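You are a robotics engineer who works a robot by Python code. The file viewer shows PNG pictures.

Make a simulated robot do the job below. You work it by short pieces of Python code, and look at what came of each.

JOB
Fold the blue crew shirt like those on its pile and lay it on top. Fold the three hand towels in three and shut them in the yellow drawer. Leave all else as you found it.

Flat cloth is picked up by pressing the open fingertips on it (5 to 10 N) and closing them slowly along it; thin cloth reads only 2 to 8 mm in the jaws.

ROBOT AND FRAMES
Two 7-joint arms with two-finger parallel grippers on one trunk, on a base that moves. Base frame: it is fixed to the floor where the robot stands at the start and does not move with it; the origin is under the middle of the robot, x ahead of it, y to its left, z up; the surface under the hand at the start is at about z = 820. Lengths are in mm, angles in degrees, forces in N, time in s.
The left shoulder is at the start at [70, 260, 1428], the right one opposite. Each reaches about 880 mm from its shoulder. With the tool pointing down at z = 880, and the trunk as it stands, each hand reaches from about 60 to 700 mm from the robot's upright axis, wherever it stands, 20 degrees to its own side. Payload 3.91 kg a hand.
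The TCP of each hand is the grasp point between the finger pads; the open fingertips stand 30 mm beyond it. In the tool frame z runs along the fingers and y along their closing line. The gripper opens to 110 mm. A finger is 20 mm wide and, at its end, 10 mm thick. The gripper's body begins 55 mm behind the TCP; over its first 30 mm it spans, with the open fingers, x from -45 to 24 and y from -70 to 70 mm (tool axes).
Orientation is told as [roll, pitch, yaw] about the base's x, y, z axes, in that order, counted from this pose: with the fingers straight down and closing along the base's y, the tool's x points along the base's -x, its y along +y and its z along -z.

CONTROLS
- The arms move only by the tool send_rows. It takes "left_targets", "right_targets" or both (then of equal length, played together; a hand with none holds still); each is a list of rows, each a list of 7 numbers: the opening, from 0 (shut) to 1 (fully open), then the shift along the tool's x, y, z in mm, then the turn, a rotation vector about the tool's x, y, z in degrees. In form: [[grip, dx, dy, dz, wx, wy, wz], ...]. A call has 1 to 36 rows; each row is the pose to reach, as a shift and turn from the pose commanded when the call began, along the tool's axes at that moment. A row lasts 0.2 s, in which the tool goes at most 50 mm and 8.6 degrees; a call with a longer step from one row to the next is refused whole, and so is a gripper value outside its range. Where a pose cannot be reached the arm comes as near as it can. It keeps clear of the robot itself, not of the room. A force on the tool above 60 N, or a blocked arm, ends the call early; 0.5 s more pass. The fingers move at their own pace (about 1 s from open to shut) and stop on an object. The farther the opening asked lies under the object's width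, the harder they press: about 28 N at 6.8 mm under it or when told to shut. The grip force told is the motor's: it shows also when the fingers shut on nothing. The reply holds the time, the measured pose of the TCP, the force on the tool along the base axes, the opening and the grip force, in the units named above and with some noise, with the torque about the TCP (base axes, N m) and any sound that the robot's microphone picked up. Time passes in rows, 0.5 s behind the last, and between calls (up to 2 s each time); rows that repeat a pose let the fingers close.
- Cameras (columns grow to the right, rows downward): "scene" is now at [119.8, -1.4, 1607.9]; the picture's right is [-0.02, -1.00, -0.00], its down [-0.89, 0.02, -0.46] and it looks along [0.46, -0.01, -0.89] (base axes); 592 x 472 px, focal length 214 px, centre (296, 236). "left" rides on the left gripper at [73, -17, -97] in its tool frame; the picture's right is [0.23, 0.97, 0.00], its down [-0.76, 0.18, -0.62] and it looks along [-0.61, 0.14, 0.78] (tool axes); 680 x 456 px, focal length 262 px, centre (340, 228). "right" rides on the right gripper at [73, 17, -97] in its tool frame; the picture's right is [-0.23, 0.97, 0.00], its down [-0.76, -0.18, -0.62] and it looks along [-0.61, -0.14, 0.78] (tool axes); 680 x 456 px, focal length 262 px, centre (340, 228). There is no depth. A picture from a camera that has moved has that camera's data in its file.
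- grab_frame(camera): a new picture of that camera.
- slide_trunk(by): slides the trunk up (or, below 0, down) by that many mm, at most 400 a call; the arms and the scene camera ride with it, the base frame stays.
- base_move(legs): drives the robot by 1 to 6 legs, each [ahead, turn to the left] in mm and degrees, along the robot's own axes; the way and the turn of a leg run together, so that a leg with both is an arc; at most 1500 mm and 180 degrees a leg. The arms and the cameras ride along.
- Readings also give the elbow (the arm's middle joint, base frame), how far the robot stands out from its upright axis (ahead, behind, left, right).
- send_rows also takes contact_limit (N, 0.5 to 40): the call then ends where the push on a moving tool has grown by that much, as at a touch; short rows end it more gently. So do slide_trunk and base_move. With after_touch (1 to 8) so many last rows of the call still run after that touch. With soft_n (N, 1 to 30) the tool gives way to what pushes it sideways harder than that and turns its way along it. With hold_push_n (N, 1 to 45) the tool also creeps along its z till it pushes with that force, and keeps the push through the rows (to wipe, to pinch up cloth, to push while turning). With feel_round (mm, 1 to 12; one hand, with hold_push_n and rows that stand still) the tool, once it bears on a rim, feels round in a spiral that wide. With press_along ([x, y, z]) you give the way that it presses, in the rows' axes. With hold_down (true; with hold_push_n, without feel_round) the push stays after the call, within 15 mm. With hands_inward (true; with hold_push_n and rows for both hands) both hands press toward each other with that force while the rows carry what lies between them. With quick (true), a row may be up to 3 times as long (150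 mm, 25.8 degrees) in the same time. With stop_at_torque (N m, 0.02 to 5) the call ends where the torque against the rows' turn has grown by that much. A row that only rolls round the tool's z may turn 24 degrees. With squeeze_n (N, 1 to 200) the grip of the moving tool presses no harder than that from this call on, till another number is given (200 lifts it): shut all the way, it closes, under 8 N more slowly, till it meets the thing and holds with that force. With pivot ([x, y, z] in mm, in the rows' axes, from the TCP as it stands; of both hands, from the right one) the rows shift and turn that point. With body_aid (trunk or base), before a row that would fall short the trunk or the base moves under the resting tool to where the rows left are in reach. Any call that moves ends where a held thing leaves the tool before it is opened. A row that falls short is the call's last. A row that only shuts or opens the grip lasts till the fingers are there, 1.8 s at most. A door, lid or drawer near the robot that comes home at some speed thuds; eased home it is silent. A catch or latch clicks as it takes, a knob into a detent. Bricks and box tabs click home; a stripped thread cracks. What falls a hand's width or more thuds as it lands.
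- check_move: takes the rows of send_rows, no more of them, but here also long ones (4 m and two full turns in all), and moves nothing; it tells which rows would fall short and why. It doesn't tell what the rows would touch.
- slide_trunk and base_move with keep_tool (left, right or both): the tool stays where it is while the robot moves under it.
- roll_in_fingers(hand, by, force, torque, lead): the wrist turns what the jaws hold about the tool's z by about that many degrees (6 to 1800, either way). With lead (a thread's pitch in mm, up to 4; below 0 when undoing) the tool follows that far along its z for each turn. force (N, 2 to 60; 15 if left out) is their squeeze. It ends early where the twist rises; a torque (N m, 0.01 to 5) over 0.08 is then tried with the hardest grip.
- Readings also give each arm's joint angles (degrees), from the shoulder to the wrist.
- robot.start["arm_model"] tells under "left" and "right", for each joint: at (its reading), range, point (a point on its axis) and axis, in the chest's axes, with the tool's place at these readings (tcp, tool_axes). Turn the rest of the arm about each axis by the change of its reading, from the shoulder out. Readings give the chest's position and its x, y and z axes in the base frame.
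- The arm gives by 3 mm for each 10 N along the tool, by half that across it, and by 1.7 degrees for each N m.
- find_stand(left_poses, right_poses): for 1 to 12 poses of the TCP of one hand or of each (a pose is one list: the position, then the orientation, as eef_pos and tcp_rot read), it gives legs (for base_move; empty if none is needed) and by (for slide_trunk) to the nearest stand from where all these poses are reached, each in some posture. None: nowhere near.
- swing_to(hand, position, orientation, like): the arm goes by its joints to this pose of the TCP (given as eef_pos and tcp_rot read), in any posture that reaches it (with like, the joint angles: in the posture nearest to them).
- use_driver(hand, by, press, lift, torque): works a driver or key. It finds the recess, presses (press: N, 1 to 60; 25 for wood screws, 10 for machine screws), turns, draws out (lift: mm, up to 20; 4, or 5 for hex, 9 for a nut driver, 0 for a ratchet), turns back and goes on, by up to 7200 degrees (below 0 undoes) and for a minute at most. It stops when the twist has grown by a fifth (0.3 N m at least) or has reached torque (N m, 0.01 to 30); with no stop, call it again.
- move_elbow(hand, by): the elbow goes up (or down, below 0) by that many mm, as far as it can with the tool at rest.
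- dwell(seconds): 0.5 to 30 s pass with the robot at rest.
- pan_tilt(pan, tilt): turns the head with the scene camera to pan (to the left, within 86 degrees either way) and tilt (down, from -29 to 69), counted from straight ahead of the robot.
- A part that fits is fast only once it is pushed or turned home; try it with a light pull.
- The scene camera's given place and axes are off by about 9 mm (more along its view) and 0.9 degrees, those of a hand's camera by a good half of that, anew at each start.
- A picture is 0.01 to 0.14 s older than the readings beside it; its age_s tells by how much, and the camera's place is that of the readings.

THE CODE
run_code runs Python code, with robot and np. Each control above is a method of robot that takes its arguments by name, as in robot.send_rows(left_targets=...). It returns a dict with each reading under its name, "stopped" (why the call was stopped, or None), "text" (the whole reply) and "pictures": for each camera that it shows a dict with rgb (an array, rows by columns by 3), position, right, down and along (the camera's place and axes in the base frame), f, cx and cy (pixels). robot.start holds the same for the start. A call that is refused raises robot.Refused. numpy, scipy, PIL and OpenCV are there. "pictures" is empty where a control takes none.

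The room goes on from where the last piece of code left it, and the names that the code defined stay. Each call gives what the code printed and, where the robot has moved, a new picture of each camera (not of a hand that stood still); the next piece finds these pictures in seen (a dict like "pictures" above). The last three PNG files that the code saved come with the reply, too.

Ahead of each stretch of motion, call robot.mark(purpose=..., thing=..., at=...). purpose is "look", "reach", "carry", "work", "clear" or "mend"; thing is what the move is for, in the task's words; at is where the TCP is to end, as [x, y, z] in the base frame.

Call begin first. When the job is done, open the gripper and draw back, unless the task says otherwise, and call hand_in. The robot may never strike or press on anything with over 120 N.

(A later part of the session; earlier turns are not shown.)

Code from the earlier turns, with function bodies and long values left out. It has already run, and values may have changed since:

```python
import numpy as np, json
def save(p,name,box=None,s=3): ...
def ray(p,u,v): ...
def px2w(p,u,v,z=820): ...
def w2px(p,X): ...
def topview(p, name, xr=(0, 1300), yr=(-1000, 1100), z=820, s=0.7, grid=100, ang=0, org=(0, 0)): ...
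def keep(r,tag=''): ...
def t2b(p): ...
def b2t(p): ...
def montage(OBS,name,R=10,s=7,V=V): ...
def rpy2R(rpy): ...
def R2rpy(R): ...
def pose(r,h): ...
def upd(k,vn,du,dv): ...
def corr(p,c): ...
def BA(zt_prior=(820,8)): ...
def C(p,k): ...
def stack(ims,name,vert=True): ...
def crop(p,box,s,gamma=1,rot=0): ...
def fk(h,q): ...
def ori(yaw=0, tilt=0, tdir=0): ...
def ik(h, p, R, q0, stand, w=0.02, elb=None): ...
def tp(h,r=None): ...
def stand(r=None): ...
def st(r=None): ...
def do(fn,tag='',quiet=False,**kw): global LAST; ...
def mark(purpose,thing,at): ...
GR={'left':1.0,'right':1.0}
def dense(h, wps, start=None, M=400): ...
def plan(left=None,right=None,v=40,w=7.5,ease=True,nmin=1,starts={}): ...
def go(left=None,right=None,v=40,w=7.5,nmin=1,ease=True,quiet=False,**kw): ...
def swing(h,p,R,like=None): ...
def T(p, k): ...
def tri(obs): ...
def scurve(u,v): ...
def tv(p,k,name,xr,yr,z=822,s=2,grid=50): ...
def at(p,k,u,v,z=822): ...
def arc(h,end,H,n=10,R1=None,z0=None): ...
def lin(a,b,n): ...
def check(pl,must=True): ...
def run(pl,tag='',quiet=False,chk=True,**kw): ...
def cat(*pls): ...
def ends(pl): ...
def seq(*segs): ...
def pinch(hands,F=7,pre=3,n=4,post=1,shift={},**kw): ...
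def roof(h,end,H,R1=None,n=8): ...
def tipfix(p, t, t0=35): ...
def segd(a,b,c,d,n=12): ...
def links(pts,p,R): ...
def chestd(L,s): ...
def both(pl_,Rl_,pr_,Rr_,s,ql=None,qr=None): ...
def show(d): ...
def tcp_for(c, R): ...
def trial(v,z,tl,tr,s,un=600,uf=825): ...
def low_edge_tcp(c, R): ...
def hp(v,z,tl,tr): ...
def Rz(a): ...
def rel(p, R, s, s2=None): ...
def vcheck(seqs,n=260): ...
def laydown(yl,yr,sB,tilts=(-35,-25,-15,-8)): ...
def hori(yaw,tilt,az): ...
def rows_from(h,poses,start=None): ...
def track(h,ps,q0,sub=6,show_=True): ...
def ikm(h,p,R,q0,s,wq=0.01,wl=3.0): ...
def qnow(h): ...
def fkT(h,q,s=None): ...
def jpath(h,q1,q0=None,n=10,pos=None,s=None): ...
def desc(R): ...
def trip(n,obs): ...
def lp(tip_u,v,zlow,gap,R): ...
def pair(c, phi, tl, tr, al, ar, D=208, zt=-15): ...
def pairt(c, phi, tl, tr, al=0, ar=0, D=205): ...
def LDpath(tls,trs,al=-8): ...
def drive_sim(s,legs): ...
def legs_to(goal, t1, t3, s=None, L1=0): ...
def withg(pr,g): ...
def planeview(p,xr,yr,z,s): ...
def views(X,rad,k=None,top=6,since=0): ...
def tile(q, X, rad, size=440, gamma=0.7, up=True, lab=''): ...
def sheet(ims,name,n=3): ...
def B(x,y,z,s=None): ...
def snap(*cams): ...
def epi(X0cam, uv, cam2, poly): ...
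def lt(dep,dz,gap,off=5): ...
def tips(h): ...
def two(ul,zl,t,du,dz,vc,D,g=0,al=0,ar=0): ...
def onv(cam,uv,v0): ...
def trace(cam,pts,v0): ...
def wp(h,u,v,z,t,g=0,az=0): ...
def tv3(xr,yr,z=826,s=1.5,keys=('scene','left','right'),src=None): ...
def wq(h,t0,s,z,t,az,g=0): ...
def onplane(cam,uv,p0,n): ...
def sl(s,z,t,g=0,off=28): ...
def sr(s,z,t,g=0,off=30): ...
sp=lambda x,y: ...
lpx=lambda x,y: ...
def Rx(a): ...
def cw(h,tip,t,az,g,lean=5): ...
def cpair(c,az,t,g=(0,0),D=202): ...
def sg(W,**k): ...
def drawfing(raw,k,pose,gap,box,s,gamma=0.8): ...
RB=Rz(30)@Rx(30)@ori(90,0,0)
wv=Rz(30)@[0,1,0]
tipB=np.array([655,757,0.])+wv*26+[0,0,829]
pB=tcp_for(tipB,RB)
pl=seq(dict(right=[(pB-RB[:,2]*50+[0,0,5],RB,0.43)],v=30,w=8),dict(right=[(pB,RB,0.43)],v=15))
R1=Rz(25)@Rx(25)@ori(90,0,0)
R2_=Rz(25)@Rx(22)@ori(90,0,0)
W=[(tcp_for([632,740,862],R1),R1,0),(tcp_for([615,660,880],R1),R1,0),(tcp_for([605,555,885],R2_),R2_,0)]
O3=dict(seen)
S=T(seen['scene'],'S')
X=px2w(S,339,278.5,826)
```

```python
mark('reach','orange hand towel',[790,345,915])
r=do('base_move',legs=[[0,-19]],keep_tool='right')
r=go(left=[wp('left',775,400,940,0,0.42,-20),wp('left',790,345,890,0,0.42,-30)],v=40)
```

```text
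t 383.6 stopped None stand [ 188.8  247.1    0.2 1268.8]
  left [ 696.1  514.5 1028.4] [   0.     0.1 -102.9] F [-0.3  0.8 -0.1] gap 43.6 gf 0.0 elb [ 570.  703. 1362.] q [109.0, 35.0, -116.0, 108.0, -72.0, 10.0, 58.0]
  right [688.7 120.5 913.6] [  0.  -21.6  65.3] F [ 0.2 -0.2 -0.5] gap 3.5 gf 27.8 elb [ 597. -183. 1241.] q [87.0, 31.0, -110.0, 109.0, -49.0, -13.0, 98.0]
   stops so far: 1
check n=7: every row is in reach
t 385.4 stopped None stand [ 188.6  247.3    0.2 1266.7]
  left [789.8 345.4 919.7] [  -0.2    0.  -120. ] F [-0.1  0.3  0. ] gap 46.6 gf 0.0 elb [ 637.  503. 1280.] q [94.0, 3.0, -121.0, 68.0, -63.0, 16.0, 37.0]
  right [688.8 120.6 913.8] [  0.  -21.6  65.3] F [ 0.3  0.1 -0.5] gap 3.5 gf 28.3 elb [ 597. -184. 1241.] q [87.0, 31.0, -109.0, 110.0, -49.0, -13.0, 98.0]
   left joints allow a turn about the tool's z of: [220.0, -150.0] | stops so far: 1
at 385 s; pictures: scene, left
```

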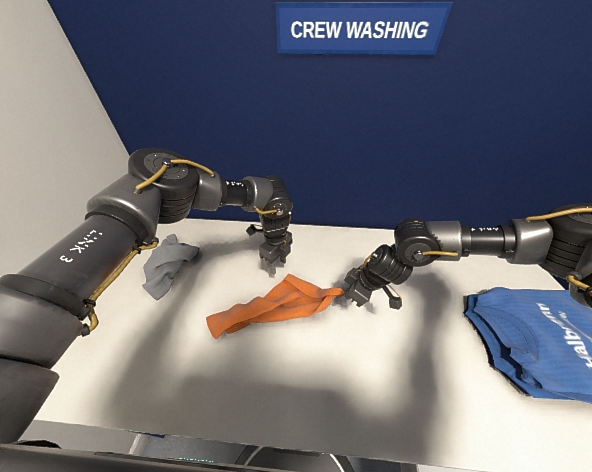

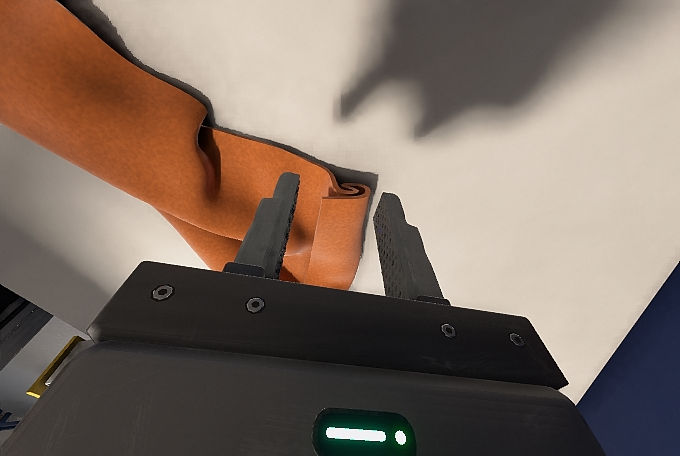

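```python
O4=dict(seen)
stack([crop(seen['left'],(270,130,400,300),6,0.8),crop(seen['scene'],(255,260,355,330),10,0.9)],'d.png',False)
L=T(seen['left'],'L'); S=T(seen['scene'],'S')
for nm,uv in (('corner',(321,198)),('fold apex',(370,191)),('edge low',(305,157)),('edge low2',(260,141)),('edge low3',(205,126)),('hem',(313,245))):
    print(nm,[px2w(L,*uv,z).round(0).tolist() for z in (823,833,843,853)])
```

```text
corner [[763.0, 311.0, 823.0], [765.0, 317.0, 833.0], [768.0, 323.0, 843.0], [770.0, 328.0, 853.0]]
fold apex [[805.0, 305.0, 823.0], [806.0, 312.0, 833.0], [806.0, 318.0, 843.0], [807.0, 324.0, 853.0]]
edge low [[763.0, 350.0, 823.0], [766.0, 354.0, 833.0], [768.0, 358.0, 843.0], [771.0, 362.0, 853.0]]
edge low2 [[735.0, 372.0, 823.0], [739.0, 375.0, 833.0], [743.0, 377.0, 843.0], [747.0, 380.0, 853.0]]
edge low3 [[702.0, 394.0, 823.0], [708.0, 395.0, 833.0], [713.0, 397.0, 843.0], [719.0, 398.0, 853.0]]
hem [[736.0, 261.0, 823.0], [740.0, 269.0, 833.0], [744.0, 277.0, 843.0], [748.0, 286.0, 853.0]]
at 385 s; pictures: d.png
```

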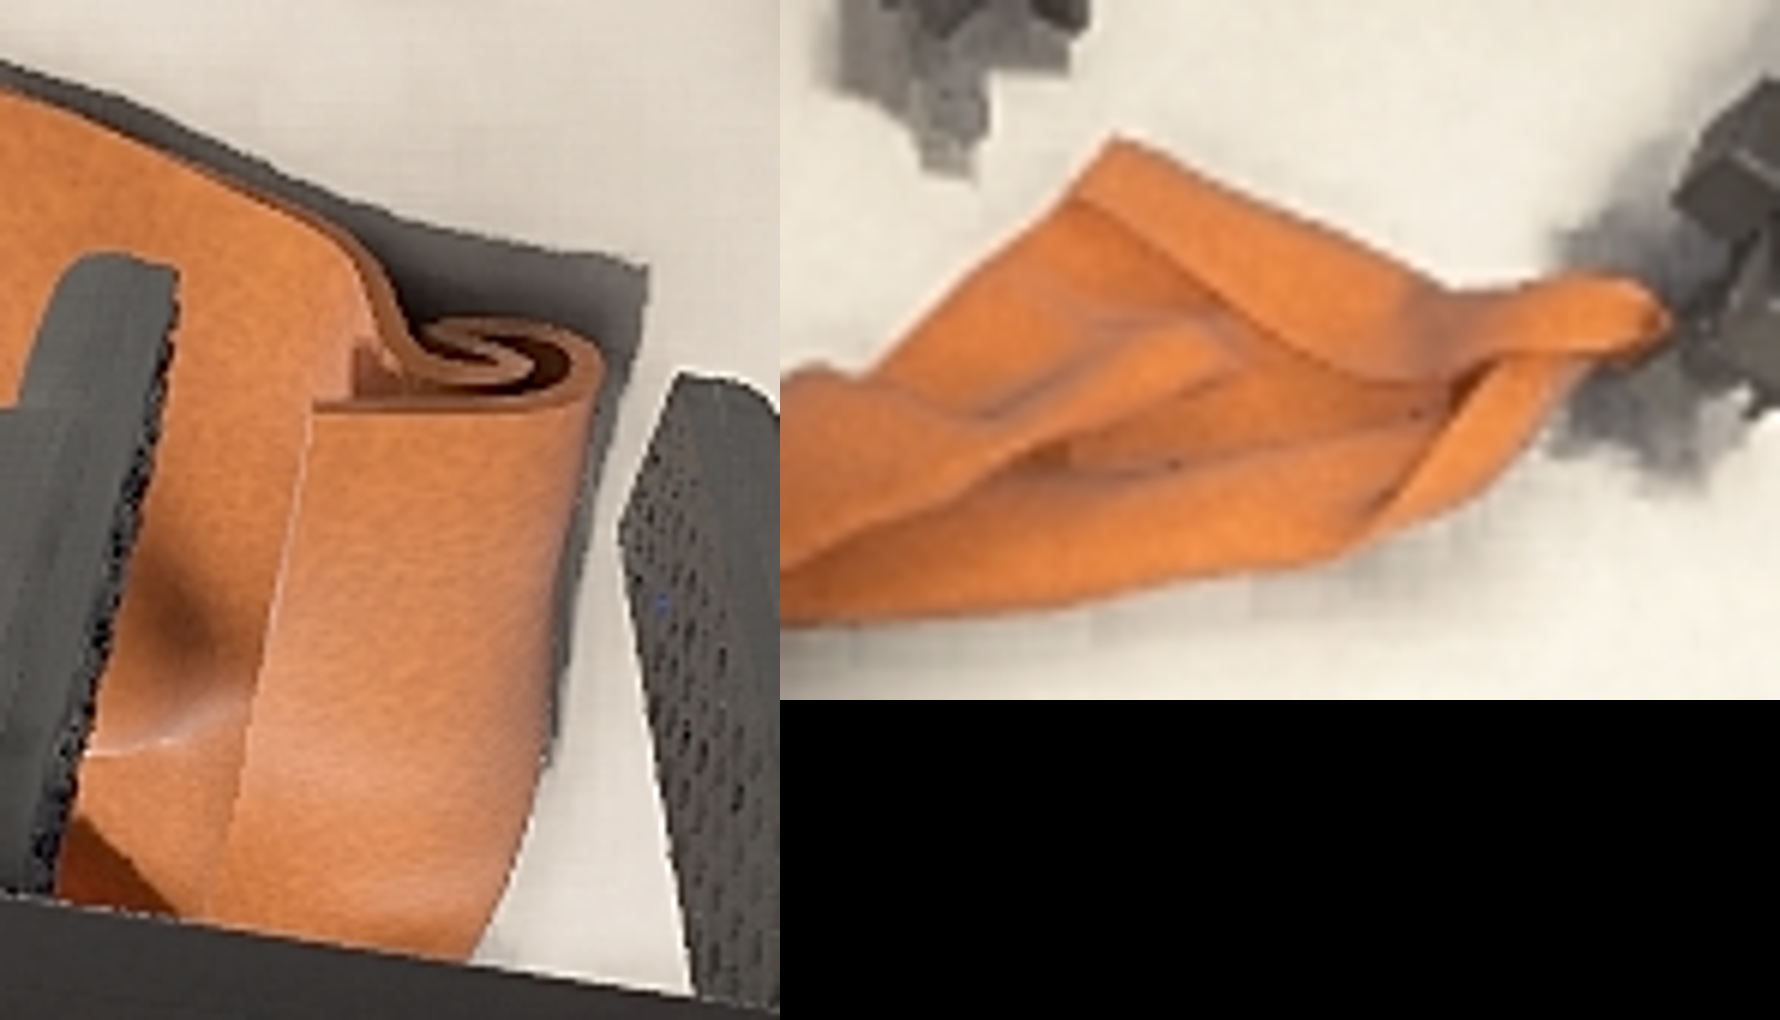

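```python
S3_=T(O3['scene'],'S')
Co=trip('corner',[(L,(321.5,198.5)),(S,(284.2,279.8)),(S3_,(245+803/9,265+172/9))])
Fo=trip('apex',[(L,(369.5,192)),(S,(288.6,273.6)),(S3_,(245+846/9,265+123/9))])
# side profile on the vertical plane through corner and apex
dirn=(Fo-Co)*[1,1,0]; dirn/=np.linalg.norm(dirn); nrm=np.array([-dirn[1],dirn[0],0]); print(dirn)
for nm,xy in (('corner',(312,412)),('top mid',(450,415)),('apex',(598,365)),('bottom',(480,320)),('bottom-left',(415,335)),('pleat top',(450,385)),('pleat tip',(530,362)),('main',(375,290)),('main2',(330,230))):
    X=onplane(L,(270+xy[0]/6,130+xy[1]/6),Co,nrm); print(nm,X.round(0),round((X-Co)@dirn))
for uv in ((318,220),(313,245),(307,275)):
    print('hem',epi(L,uv,S,[(284.2,279.8),(292,285.5),(301,293),(309,297),(317,298.3)]))
```

```text
corner [767.8 329.7 848.7] [[-4.1, -4.2], [-1.9, -0.4], [3.0, 0.5]]
apex [803.1 319.7 840.2] [[-4.3, -4.2], [-2.2, -0.6], [3.3, 0.6]]
[ 0.96195167 -0.27321968 -0.        ]
corner [771. 329. 855.] 4
top mid [788. 324. 856.] 21
apex [806. 319. 845.] 40
bottom [792. 323. 833.] 25
bottom-left [784. 325. 836.] 16
pleat top [788. 324. 849.] 21
pleat tip [798. 321. 844.] 31
main [778. 327. 824.] 11
main2 [772. 329. 805.] 4
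hem (array([756.48232341, 299.0109183 , 837.45127553]), np.float64(0.023482901726508607))
hem (array([735.34334098, 258.42384248, 820.10057837]), np.float64(0.041415186703658756))
hem (array([717.50770051, 226.99180269, 829.41593582]), np.float64(0.039642592965791236))
at 385 s; pictures: none, as the robot has not moved
```

```python
r=go(left=[wp('left',782,306,865,0,0.58,-25)],v=25)
```

```text
check n=2: every row is in reach
t 386.4 stopped None stand [ 188.6  247.4    0.2 1266.7]
  left [781.7 305.9 895. ] [   0.     0.1 -115.2] F [-0.3  0.5 -0.3] gap 63.6 gf 0.0 elb [ 635.  469. 1255.] q [91.0, -2.0, -120.0, 63.0, -63.0, 14.0, 43.0]
  right [688.7 120.7 913.8] [  0.  -21.6  65.3] F [ 0.4  0.1 -0.5] gap 3.5 gf 28.6 elb [ 597. -184. 1241.] q [87.0, 31.0, -109.0, 110.0, -49.0, -13.0, 98.0]
   left joints allow a turn about the tool's z of: [230.0, -140.0] | stops so far: 1
at 386 s; pictures: scene, left
```

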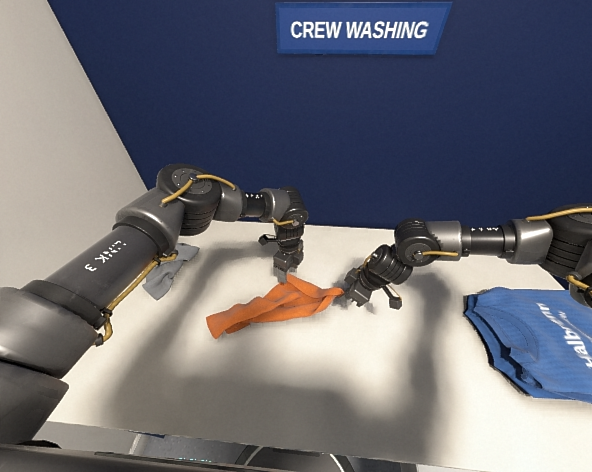

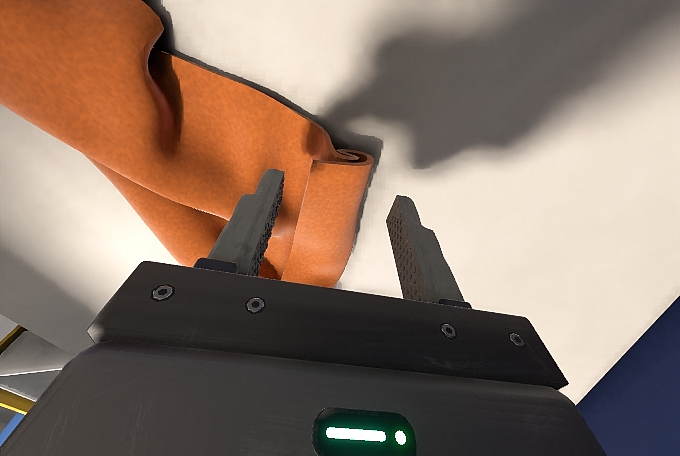

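```python
O5=dict(seen)
stack([crop(O4['left'],(300,160,390,230),10,0.8),crop(seen['left'],(290,120,390,198),9,0.8)],'d.png',False)
```

```text
at 386 s; pictures: d.png
```

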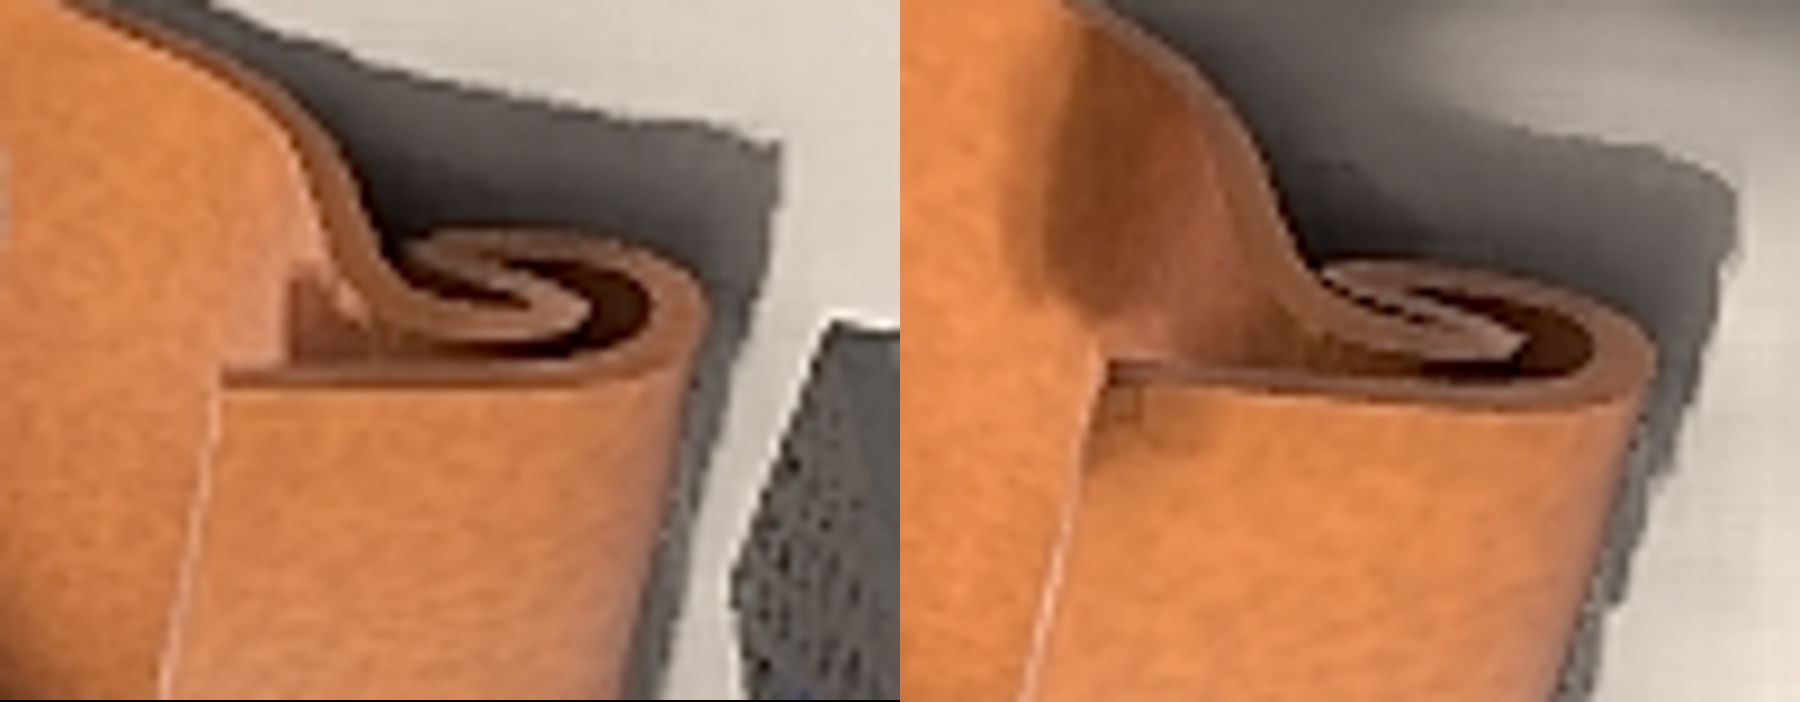

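```python
L4,L5=T(O4['left'],'L'),T(O5['left'],'L')
a4=lambda x,y:(300+x/10-0.5,160+y/10-0.5); a5=lambda x,y:(290+(x-900)/9-0.5,120+y/9-0.5)
for nm,p4,p5 in (('corner top',(218,388),(1100,385)),('apex',(708,305),(1655,362)),('pleat tip',(585,310),(1522,345)),('bottom left',(398,250),(1320,275)),('shadow corner',(780,143),(1738,190))):
    trip(nm,[(L4,a4(*p4)),(L5,a5(*p5))])
trip('notch',[(L4,(204,126)),(L5,(158,50))])
for uv in ((318,220),(313,245),(307,275)):
    print('hem',epi(L4,uv,L5,[(312,162.5),(303,198),(293,240),(283,280)]))
```

```text
corner top [768.3 323.1 844.5] [[-0.0, 0.0], [0.1, -0.0]]
apex [806.  309.  827.4] [[0.1, 0.0], [-0.1, -0.1]]
pleat tip [796.6 315.  833.5] [[0.1, 0.0], [-0.1, -0.1]]
bottom left [782.4 319.8 824.4] [[0.4, 0.1], [-0.5, -0.2]]
shadow corner [814.7 316.3 816.7] [[-0.2, -0.1], [0.2, 0.1]]
notch [701.2 393.9 823.5] [[-0.5, 0.3], [0.8, -0.2]]
hem (array([766.5785347 , 321.21403587, 869.74139465]), np.float64(0.03788216861242927))
hem (array([753.47806562, 296.9306418 , 866.39541693]), np.float64(0.07530791757824846))
hem (array([733.41931424, 259.70744578, 860.91676485]), np.float64(0.05996798659093555))
at 386 s; pictures: none, as the robot has not moved
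```

```python
Co=np.array([769,325,0.]); cv=Rz(-23)@[1,0,0]; wv=Rz(-23)@[0,1,0]
def cp(c,z,gap): q=Co+cv*c-wv*13; return wp('left',q[0],q[1],z,0,gap/110,-23)
mark('reach','orange hand towel',cp(38,847,0)[0])
pl=seq(dict(left=[cp(22,839,60)],v=12,ease=False),dict(left=[cp(22,839,60)],ease=False),dict(left=[cp(26,840,46)],nmin=2,ease=False),dict(left=[cp(31,845,32)],nmin=2,ease=False),dict(left=[cp(35,847,18)],nmin=2,ease=False),dict(left=[cp(38,847,0)],nmin=2,ease=False),dict(left=[cp(38,847,0)],nmin=1,ease=False))
r=run(pl)
```

```text
check n=13: every row is in reach
t 389.6 stopped None stand [ 188.8  246.8    0.2 1266.7]
  left [799.5 298.3 877.1] [   0.1   -0.2 -113. ] F [-0.1  0.2 -0.3] gap 4.3 gf 28.0 elb [ 631.  444. 1235.] q [88.0, -6.0, -122.0, 52.0, -62.0, 17.0, 40.0]
  right [688.8 120.2 913.6] [ -0.  -21.7  65.2] F [ 0.4 -0.1 -0.7] gap 3.5 gf 28.3 elb [ 597. -184. 1241.] q [87.0, 31.0, -109.0, 110.0, -49.0, -13.0, 98.0]
   left joints allow a turn about the tool's z of: [230.0, -150.0] | stops so far: 1
at 390 s; pictures: scene, left
```

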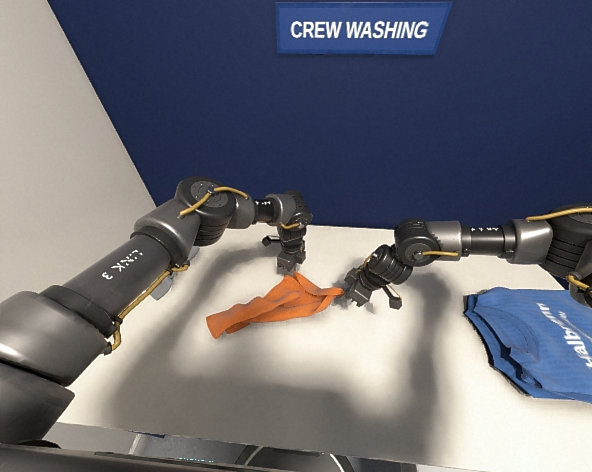

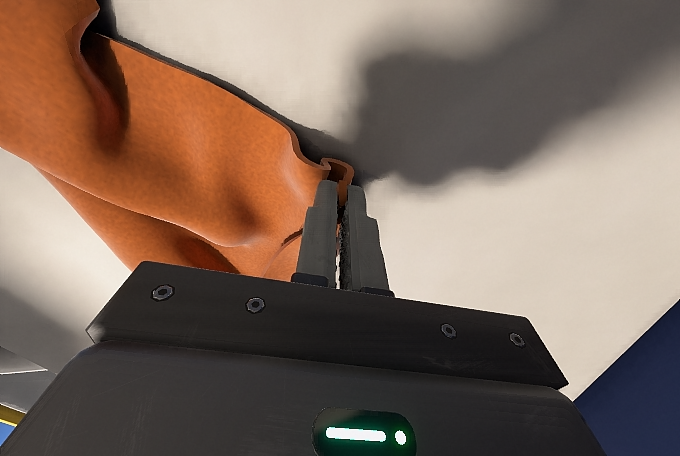

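```python
def wl(h,u,v,z,t,az,lean,g=0):
    sg=1 if h=='left' else -1
    R=Rz(az)@Rx(lean)@ori(-90*sg,t,0); return (tcp_for([u,v,z],R),R,g)
Lw=[wl('left',800,312,910,3,-23,0),wl('left',805,335,1030,12,-18,0),wl('left',835,358,1180,24,-8,0),wl('left',875,366,1305,35,0,0)]
Rw=[wl('right',700,122,930,3,-25,15),wl('right',730,115,1035,12,-18,8),wl('right',800,124,1180,24,-8,3),wl('right',875,128,1305,35,0,0)]
for a_,b_ in zip(Lw,Rw): print(np.linalg.norm((a_[0]+30*a_[1][:,2])-(b_[0]+30*b_[1][:,2])).round())
mark('carry','orange hand towel',Lw[-1][0])
r=go(left=Lw,right=Rw,v=35)
```

```text
216.0
232.0
237.0
238.0
check n=16: every row is in reach
t 393.5 stopped None stand [ 189.1  246.8    0.2 1269. ]
  left [ 856.6  364.6 1329.3] [ 35.2   0.1 -89.9] F [ 2.  -2.6 -0.9] gap 4.2 gf 27.3 elb [ 542.  539. 1518.] q [133.0, 9.0, -114.0, 75.0, -70.0, 13.0, 67.0]
  right [ 858.2  128.2 1328.9] [-35.   -0.2  90.2] F [ 0.3  0.3 -1.2] gap 3.5 gf 28.4 elb [ 539.  -44. 1524.] q [134.0, 9.0, -117.0, 76.0, -67.0, 15.0, 68.0]
   left joints allow a turn about the tool's z of: [250.0, -110.0] | right joints allow a turn about the tool's z of: [110.0, -250.0] | stops so far: 1
at 394 s; pictures: scene, right, left
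```

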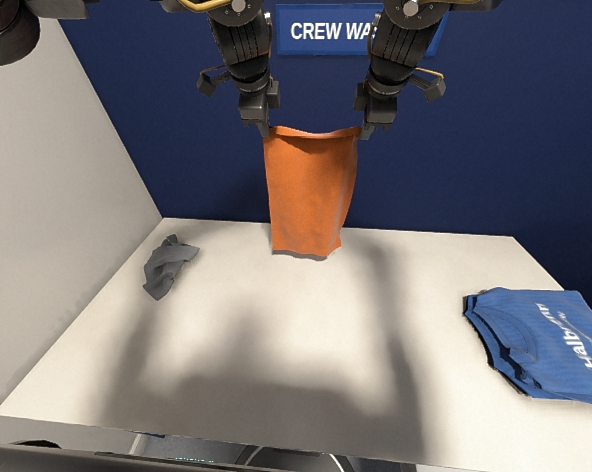

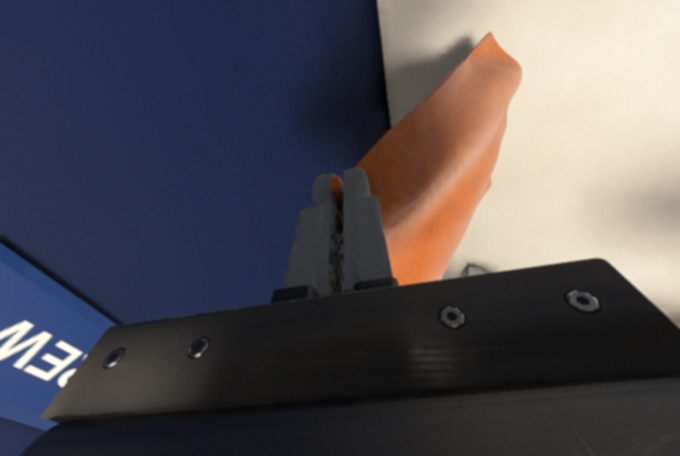

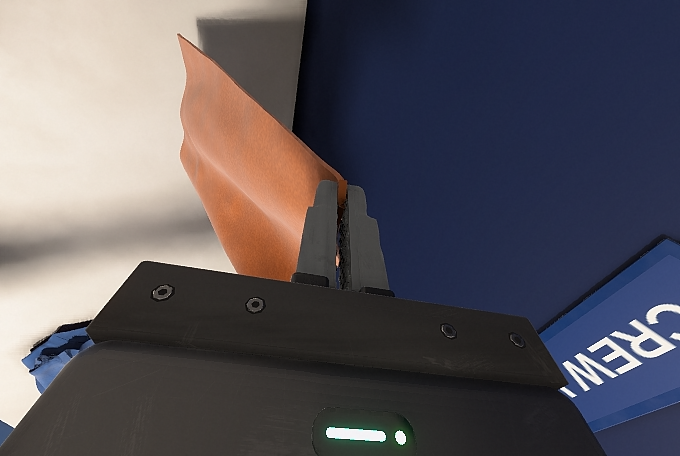

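```python
O6=dict(seen); S,L,R_=T(seen['scene'],'S'),T(seen['left'],'L'),T(seen['right'],'R')
stack([crop(seen['scene'],(245,110,385,275),6,0.9),crop(seen['right'],(300,150,400,260),5,0.7),crop(seen['left'],(290,150,390,260),5,0.7)],'d.png',False)
bl=trip('bottom left',[(S,(272.3,250.5)),(L,(178.5,34))]); br=trip('bottom right',[(S,(341,245)),(R_,(490.5,32.5))])
print(tips('left'),tips('right'),np.linalg.norm(bl-tips('left')),np.linalg.norm(br-tips('right')))
```

```text
bottom left [875.4 377.6 881.8] [[0.6, -0.3], [-1.2, -2.1]]
bottom right [891.7 124.4 913.4] [[0.5, 0.2], [-0.8, 1.6]]
[ 873.89348202  364.67790276 1304.78569039] [ 875.37699809  128.34410421 1304.32558839] 423.2108729611652 391.30789040682595
at 394 s; pictures: d.png
```

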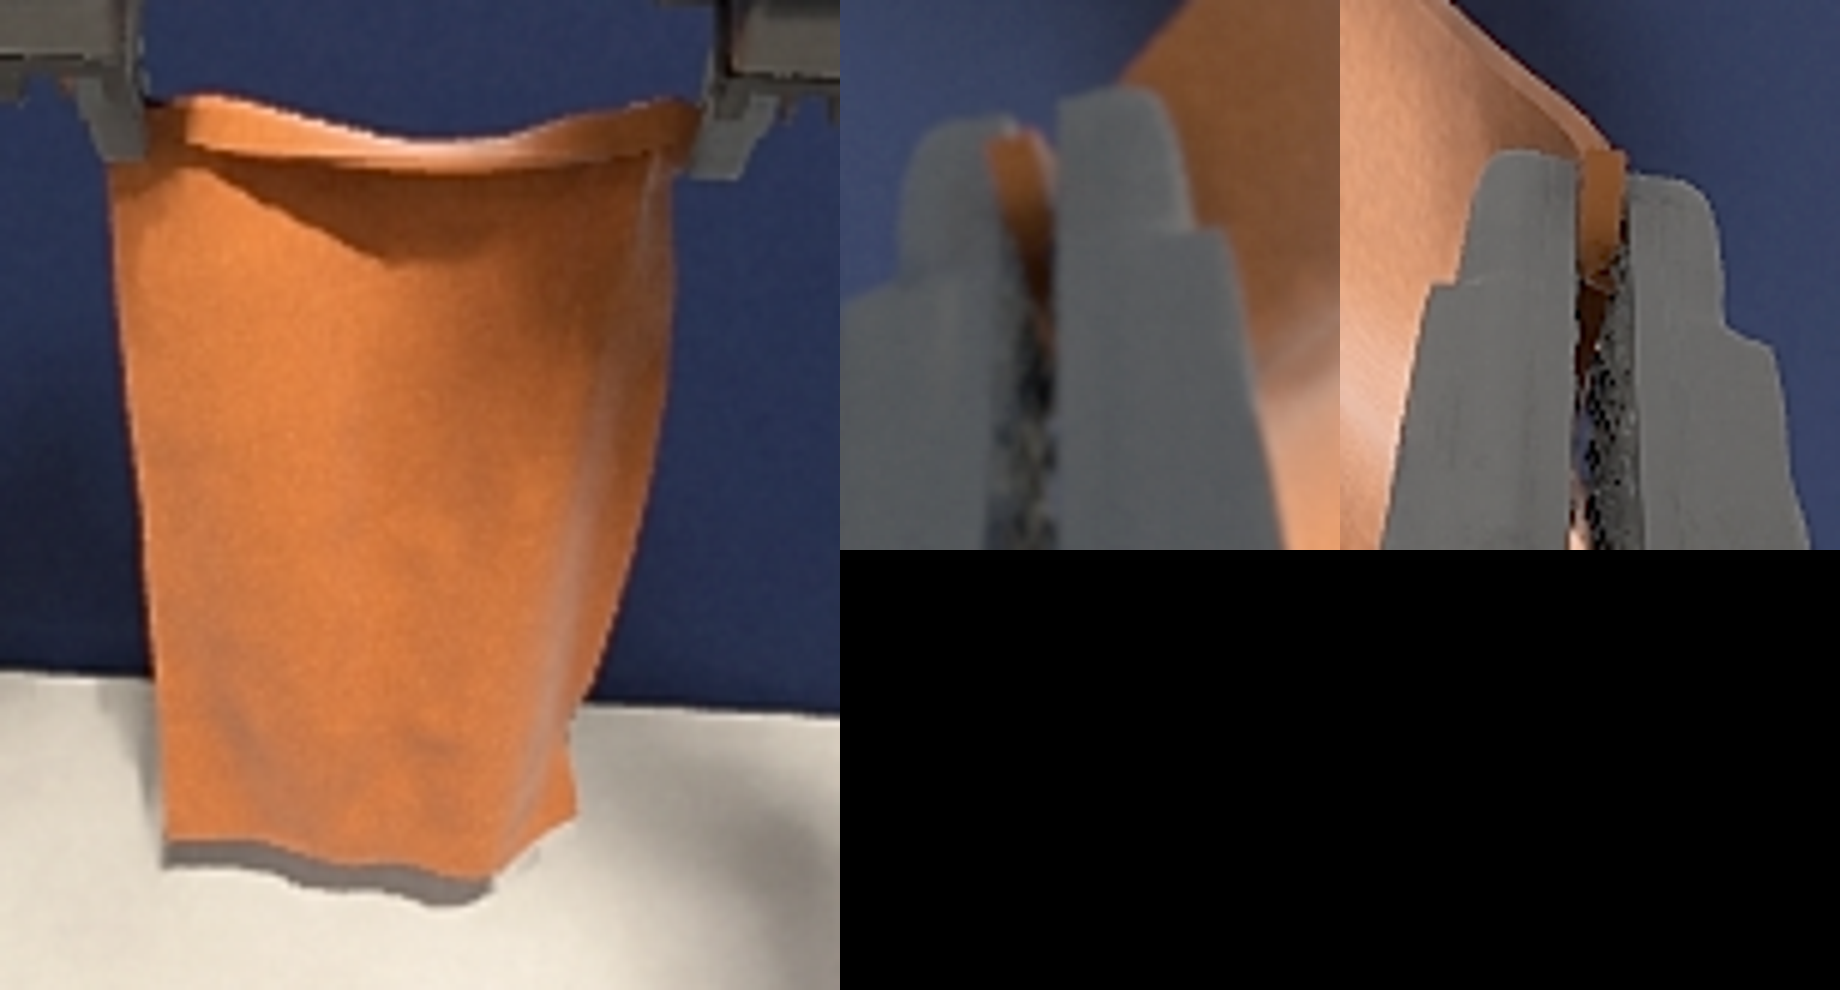

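```python
Lw=[wl('left',892,369,1272,30,0,0)]
Rw=[wl('right',892,123,1262,30,-8,-18)]
mark('work','orange hand towel',Lw[-1][0])
r=go(left=Lw,right=Rw,v=15,w=5)
```

```text
check n=6: every row is in reach
t 396.9 stopped None stand [ 188.7  246.9    0.2 1269.1]
  left [ 876.9  369.2 1298.2] [ 30.4  -0.3 -90.1] F [ 1.5 -3.3 -0.4] gap 4.2 gf 27.9 elb [ 562.  525. 1496.] q [129.0, 7.0, -116.0, 67.0, -70.0, 17.0, 61.0]
  right [ 878.   133.4 1287. ] [-30.1  18.5  81.8] F [ 0.2  1.6 -0.6] gap 3.5 gf 28.2 elb [ 559.   87. 1480.] q [128.0, -12.0, -132.0, 51.0, -79.0, 25.0, 57.0]
   left joints allow a turn about the tool's z of: [250.0, -120.0] | right joints allow a turn about the tool's z of: [110.0, -240.0] | stops so far: 1
at 397 s; pictures: scene, right, left
```

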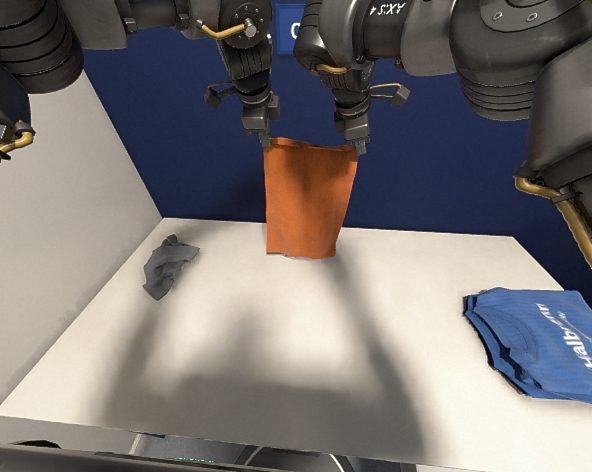

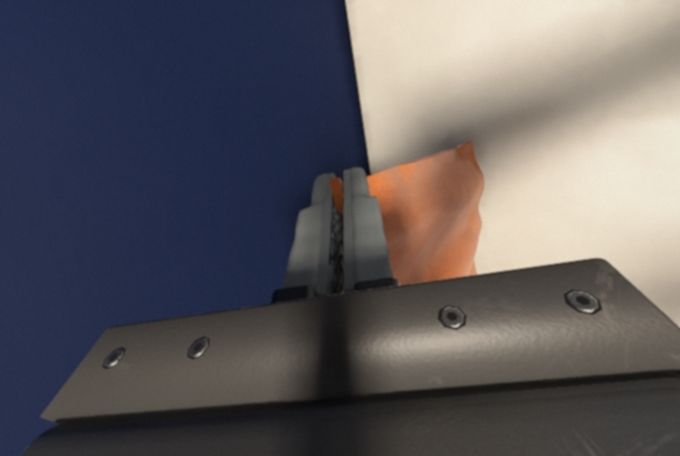

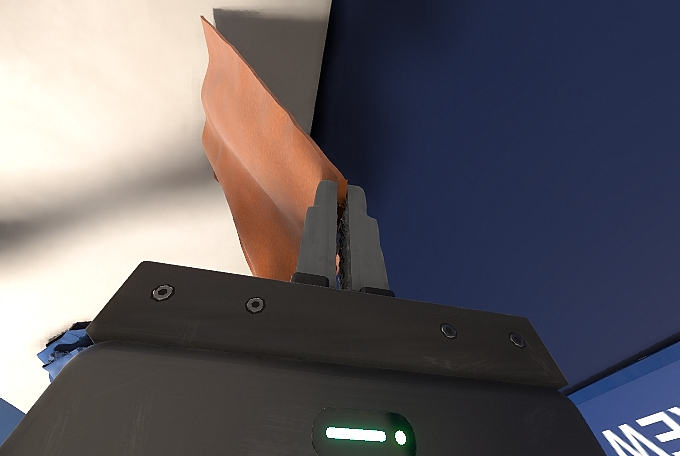

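```python
S,L,R_=T(seen['scene'],'S'),T(seen['left'],'L'),T(seen['right'],'R')
stack([crop(seen['scene'],(245,125,385,275),6,0.9),crop(seen['right'],(320,125,500,290),5,0.8)],'d.png',False)
bl=trip('bottom left',[(S,(267,252)),(L,(201,16))]); br=trip('bottom right',[(S,(335,255)),(R_,(472,142))])
print(tips('left'),tips('right'),np.linalg.norm(bl-tips('left')),np.linalg.norm(br-tips('right')))
```

```text
bottom left [890.3 405.5 853.8] [[0.0, -0.0], [-0.0, -0.1]]
bottom right [886.2 141.4 864.4] [[0.3, 0.1], [-0.2, 0.6]]
[ 892.0859911   369.03122849 1272.32494462] [ 891.68203474  123.05530749 1262.38669328] 420.13568855410324 398.4697577352492
at 397 s; pictures: d.png
```

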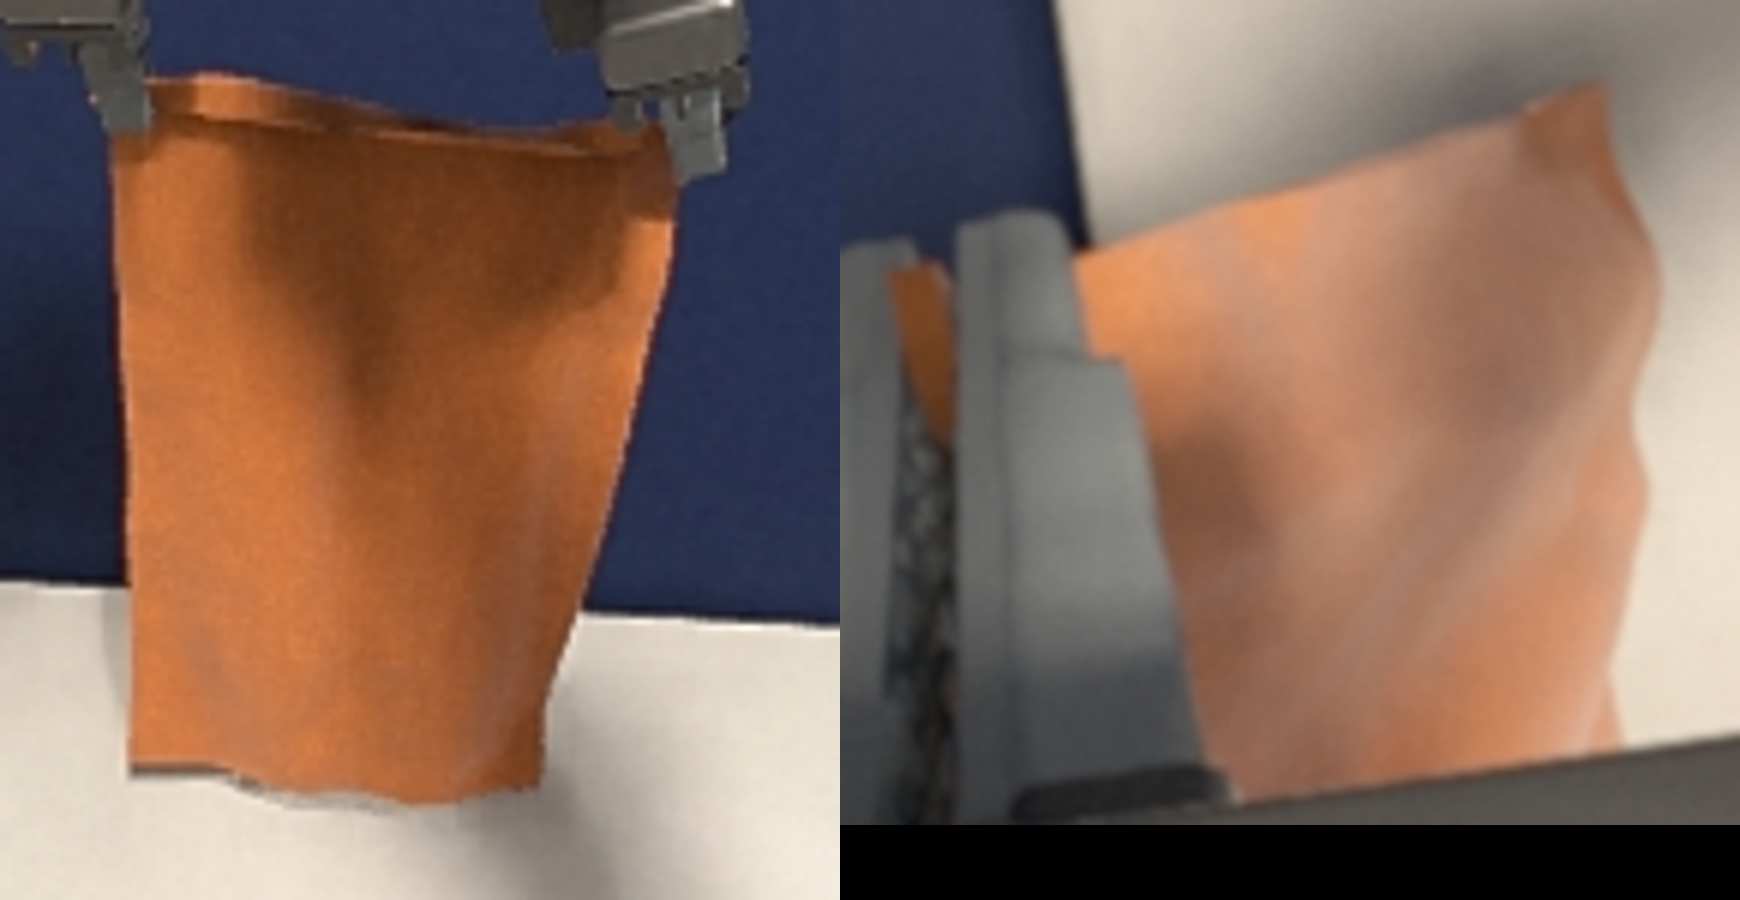

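```python
P_=[(865,1236,30),(760,1160,25),(640,1070,17),(530,985,8),(455,935,0)]
Lw=[wl('left',u,369,z,t,0,0) for u,z,t in P_]
Rw=[wl('right',u,122,z+1,t,az,ln) for (u,z,t),az,ln in zip(P_,(-6,-4,-2,0,0),(-16,-14,-13,-12,-12))]
mark('work','orange hand towel',Lw[-1][0])
r=go(left=Lw,right=Rw,v=32)
```

```text
check n=19: left hand would fall short: row 17, 18, 19 (row 17: joint 3, 4 at its end (1 is at the shoulder); short by 29.0 mm and 2.0 degrees; the last pose is in reach with the trunk moved by 50.0 mm; with body_aid the robot looks for a place from which the rows are in reach)
Traceback (most recent call last):
  File "code170", line 5, in <module>
    r=go(left=Lw,right=Rw,v=32)
  File "code14", line 50, in go
    return run(plan(left,right,v,w,ease,nmin),quiet=quiet,**kw)
  File "code24", line 10, in run
    if chk: check(pl)
            ~~~~~^^^^
  File "code24", line 7, in check
    if must and not ok: raise RuntimeError('not in reach')
                        ^^^^^^^^^^^^^^^^^^^^^^^^^^^^^^^^^^
RuntimeError: not in reach
at 399 s; pictures: scene
```

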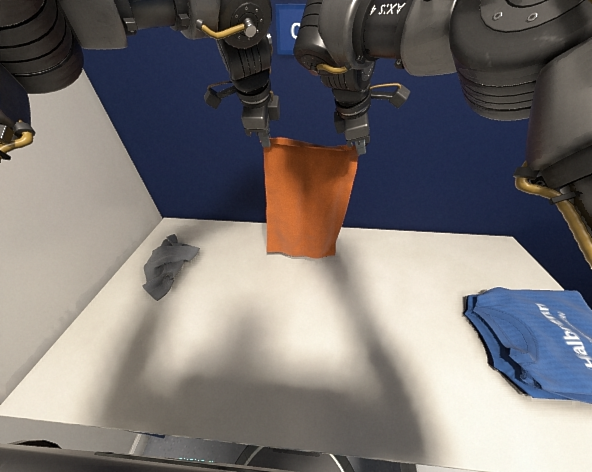

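```python
P_=[(865,1236,30),(760,1160,23),(640,1070,12),(530,985,-2),(460,930,-15)]
Lw=[wl('left',u,369,z,t,0,0) for u,z,t in P_]
Rw=[wl('right',u,122,z+1,t,az,ln) for (u,z,t),az,ln in zip(P_,(-6,-4,-2,0,0),(-16,-14,-13,-12,-12))]
mark('work','orange hand towel',Lw[-1][0])
r=go(left=Lw,right=Rw,v=32)
```

```text
check n=18: every row is in reach
t 404.2 stopped None stand [ 188.4  246.6    0.2 1268.9]
  left [464.8 369.8 963.3] [-15.4   0.2 -89.6] F [-0.3 -0.6 -0.8] gap 4.1 gf 27.9 elb [ 630.  565. 1310.] q [98.0, 13.0, -114.0, 138.0, -61.0, 3.0, 121.0]
  right [467.  129.2 960.2] [14.8 11.9 90.1] F [-0.2  2.1 -0.3] gap 3.4 gf 28.0 elb [ 633.    4. 1333.] q [102.0, 2.0, -119.0, 133.0, -62.0, 10.0, 127.0]
   left joints allow a turn about the tool's z of: [290.0, -50.0] | right joints allow a turn about the tool's z of: [40.0, -300.0] | stops so far: 1
at 404 s; pictures: scene, right, left
```

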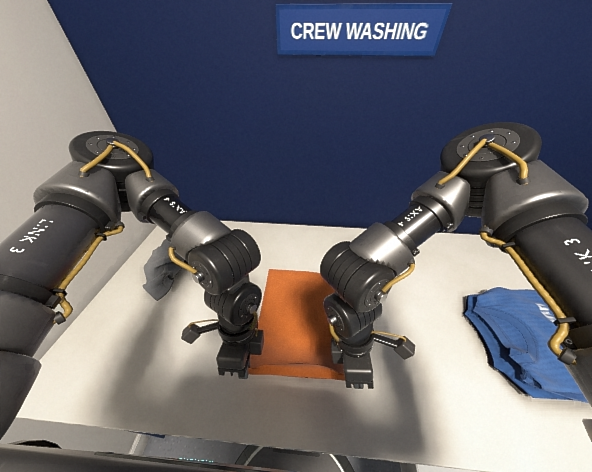

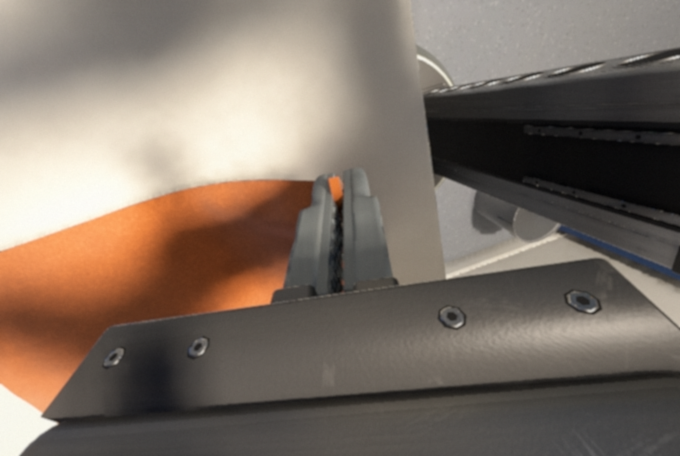

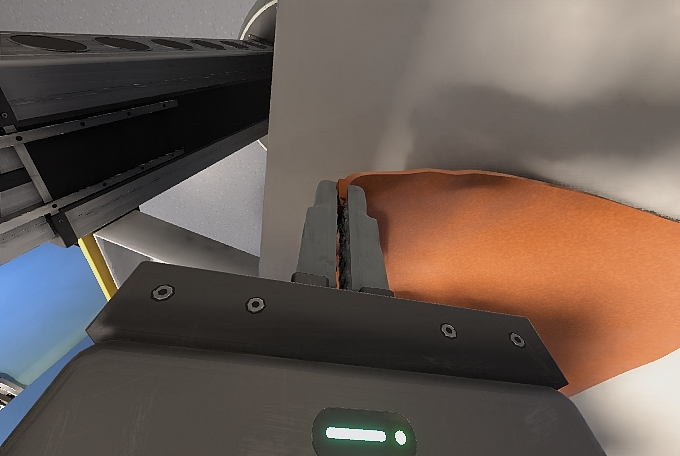

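```python
tv3((400,900),(60,450),z=824,s=1.6)
L,R_=T(seen['left'],'L'),T(seen['right'],'R')
print(tips('left'),tips('right'))
```

```text
[456.84925329 369.87016325 934.37731408] [459.32921728 123.19015078 931.81863882]
at 404 s; pictures: t.png
```

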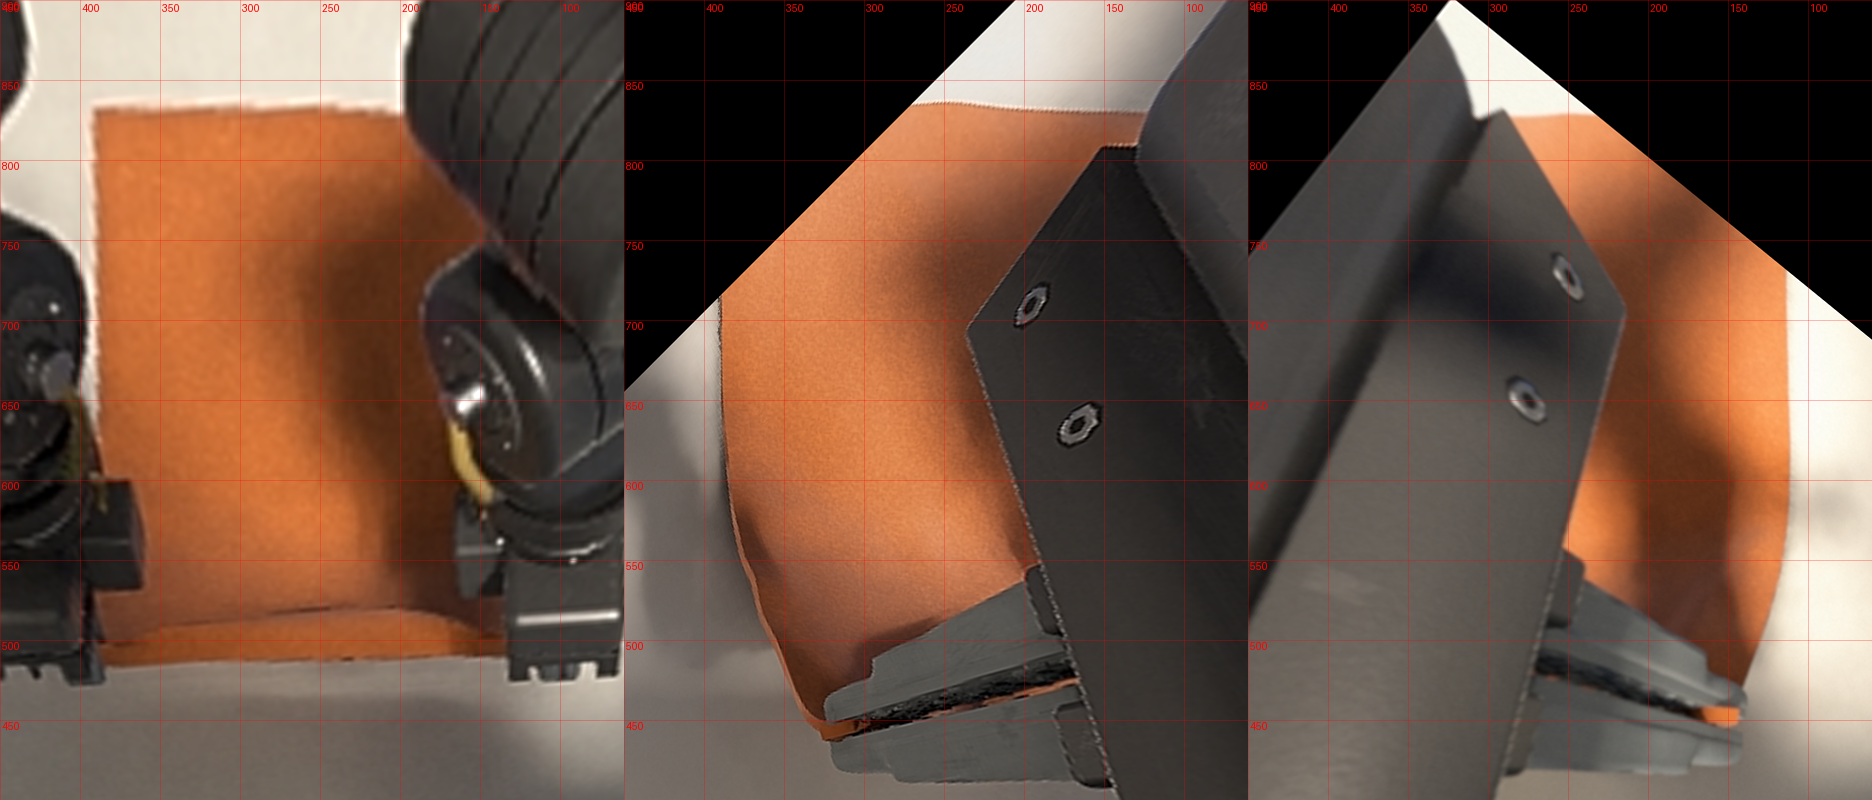

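```python
P_=[(492,928,-17),(530,915,-20),(568,892,-23),(602,864,-25),(631,839,-25)]
Lw=[wl('left',u,v,z,t,0,0) for (u,z,t),v in zip(P_,(371,373,375,376,377))]
Rw=[wl('right',u-2,v,z,t,0,-10) for (u,z,t),v in zip(P_,(124,126,127,128,129))]
mark('work','orange hand towel',Lw[-1][0])
r=go(left=Lw,right=Rw,v=25)
```

```text
check n=10: every row is in reach
t 406.8 stopped None stand [ 188.6  246.4    0.2 1269.1]
  left [644.  375.5 865.9] [-25.1  -0.2 -90. ] F [-1.7 -0.7 -0.6] gap 4.1 gf 27.8 elb [ 635.  538. 1249.] q [90.0, 8.0, -126.0, 83.0, -60.0, 28.0, 74.0]
  right [641.9 133.8 864.9] [25.   9.9 90. ] F [-0.9  2.4  0.1] gap 3.4 gf 27.9 elb [ 638.   13. 1247.] q [90.0, -0.0, -129.0, 78.0, -67.0, 30.0, 78.0]
   left joints allow a turn about the tool's z of: [250.0, -100.0] | right joints allow a turn about the tool's z of: [100.0, -260.0] | stops so far: 1
at 407 s; pictures: scene, right, left
```

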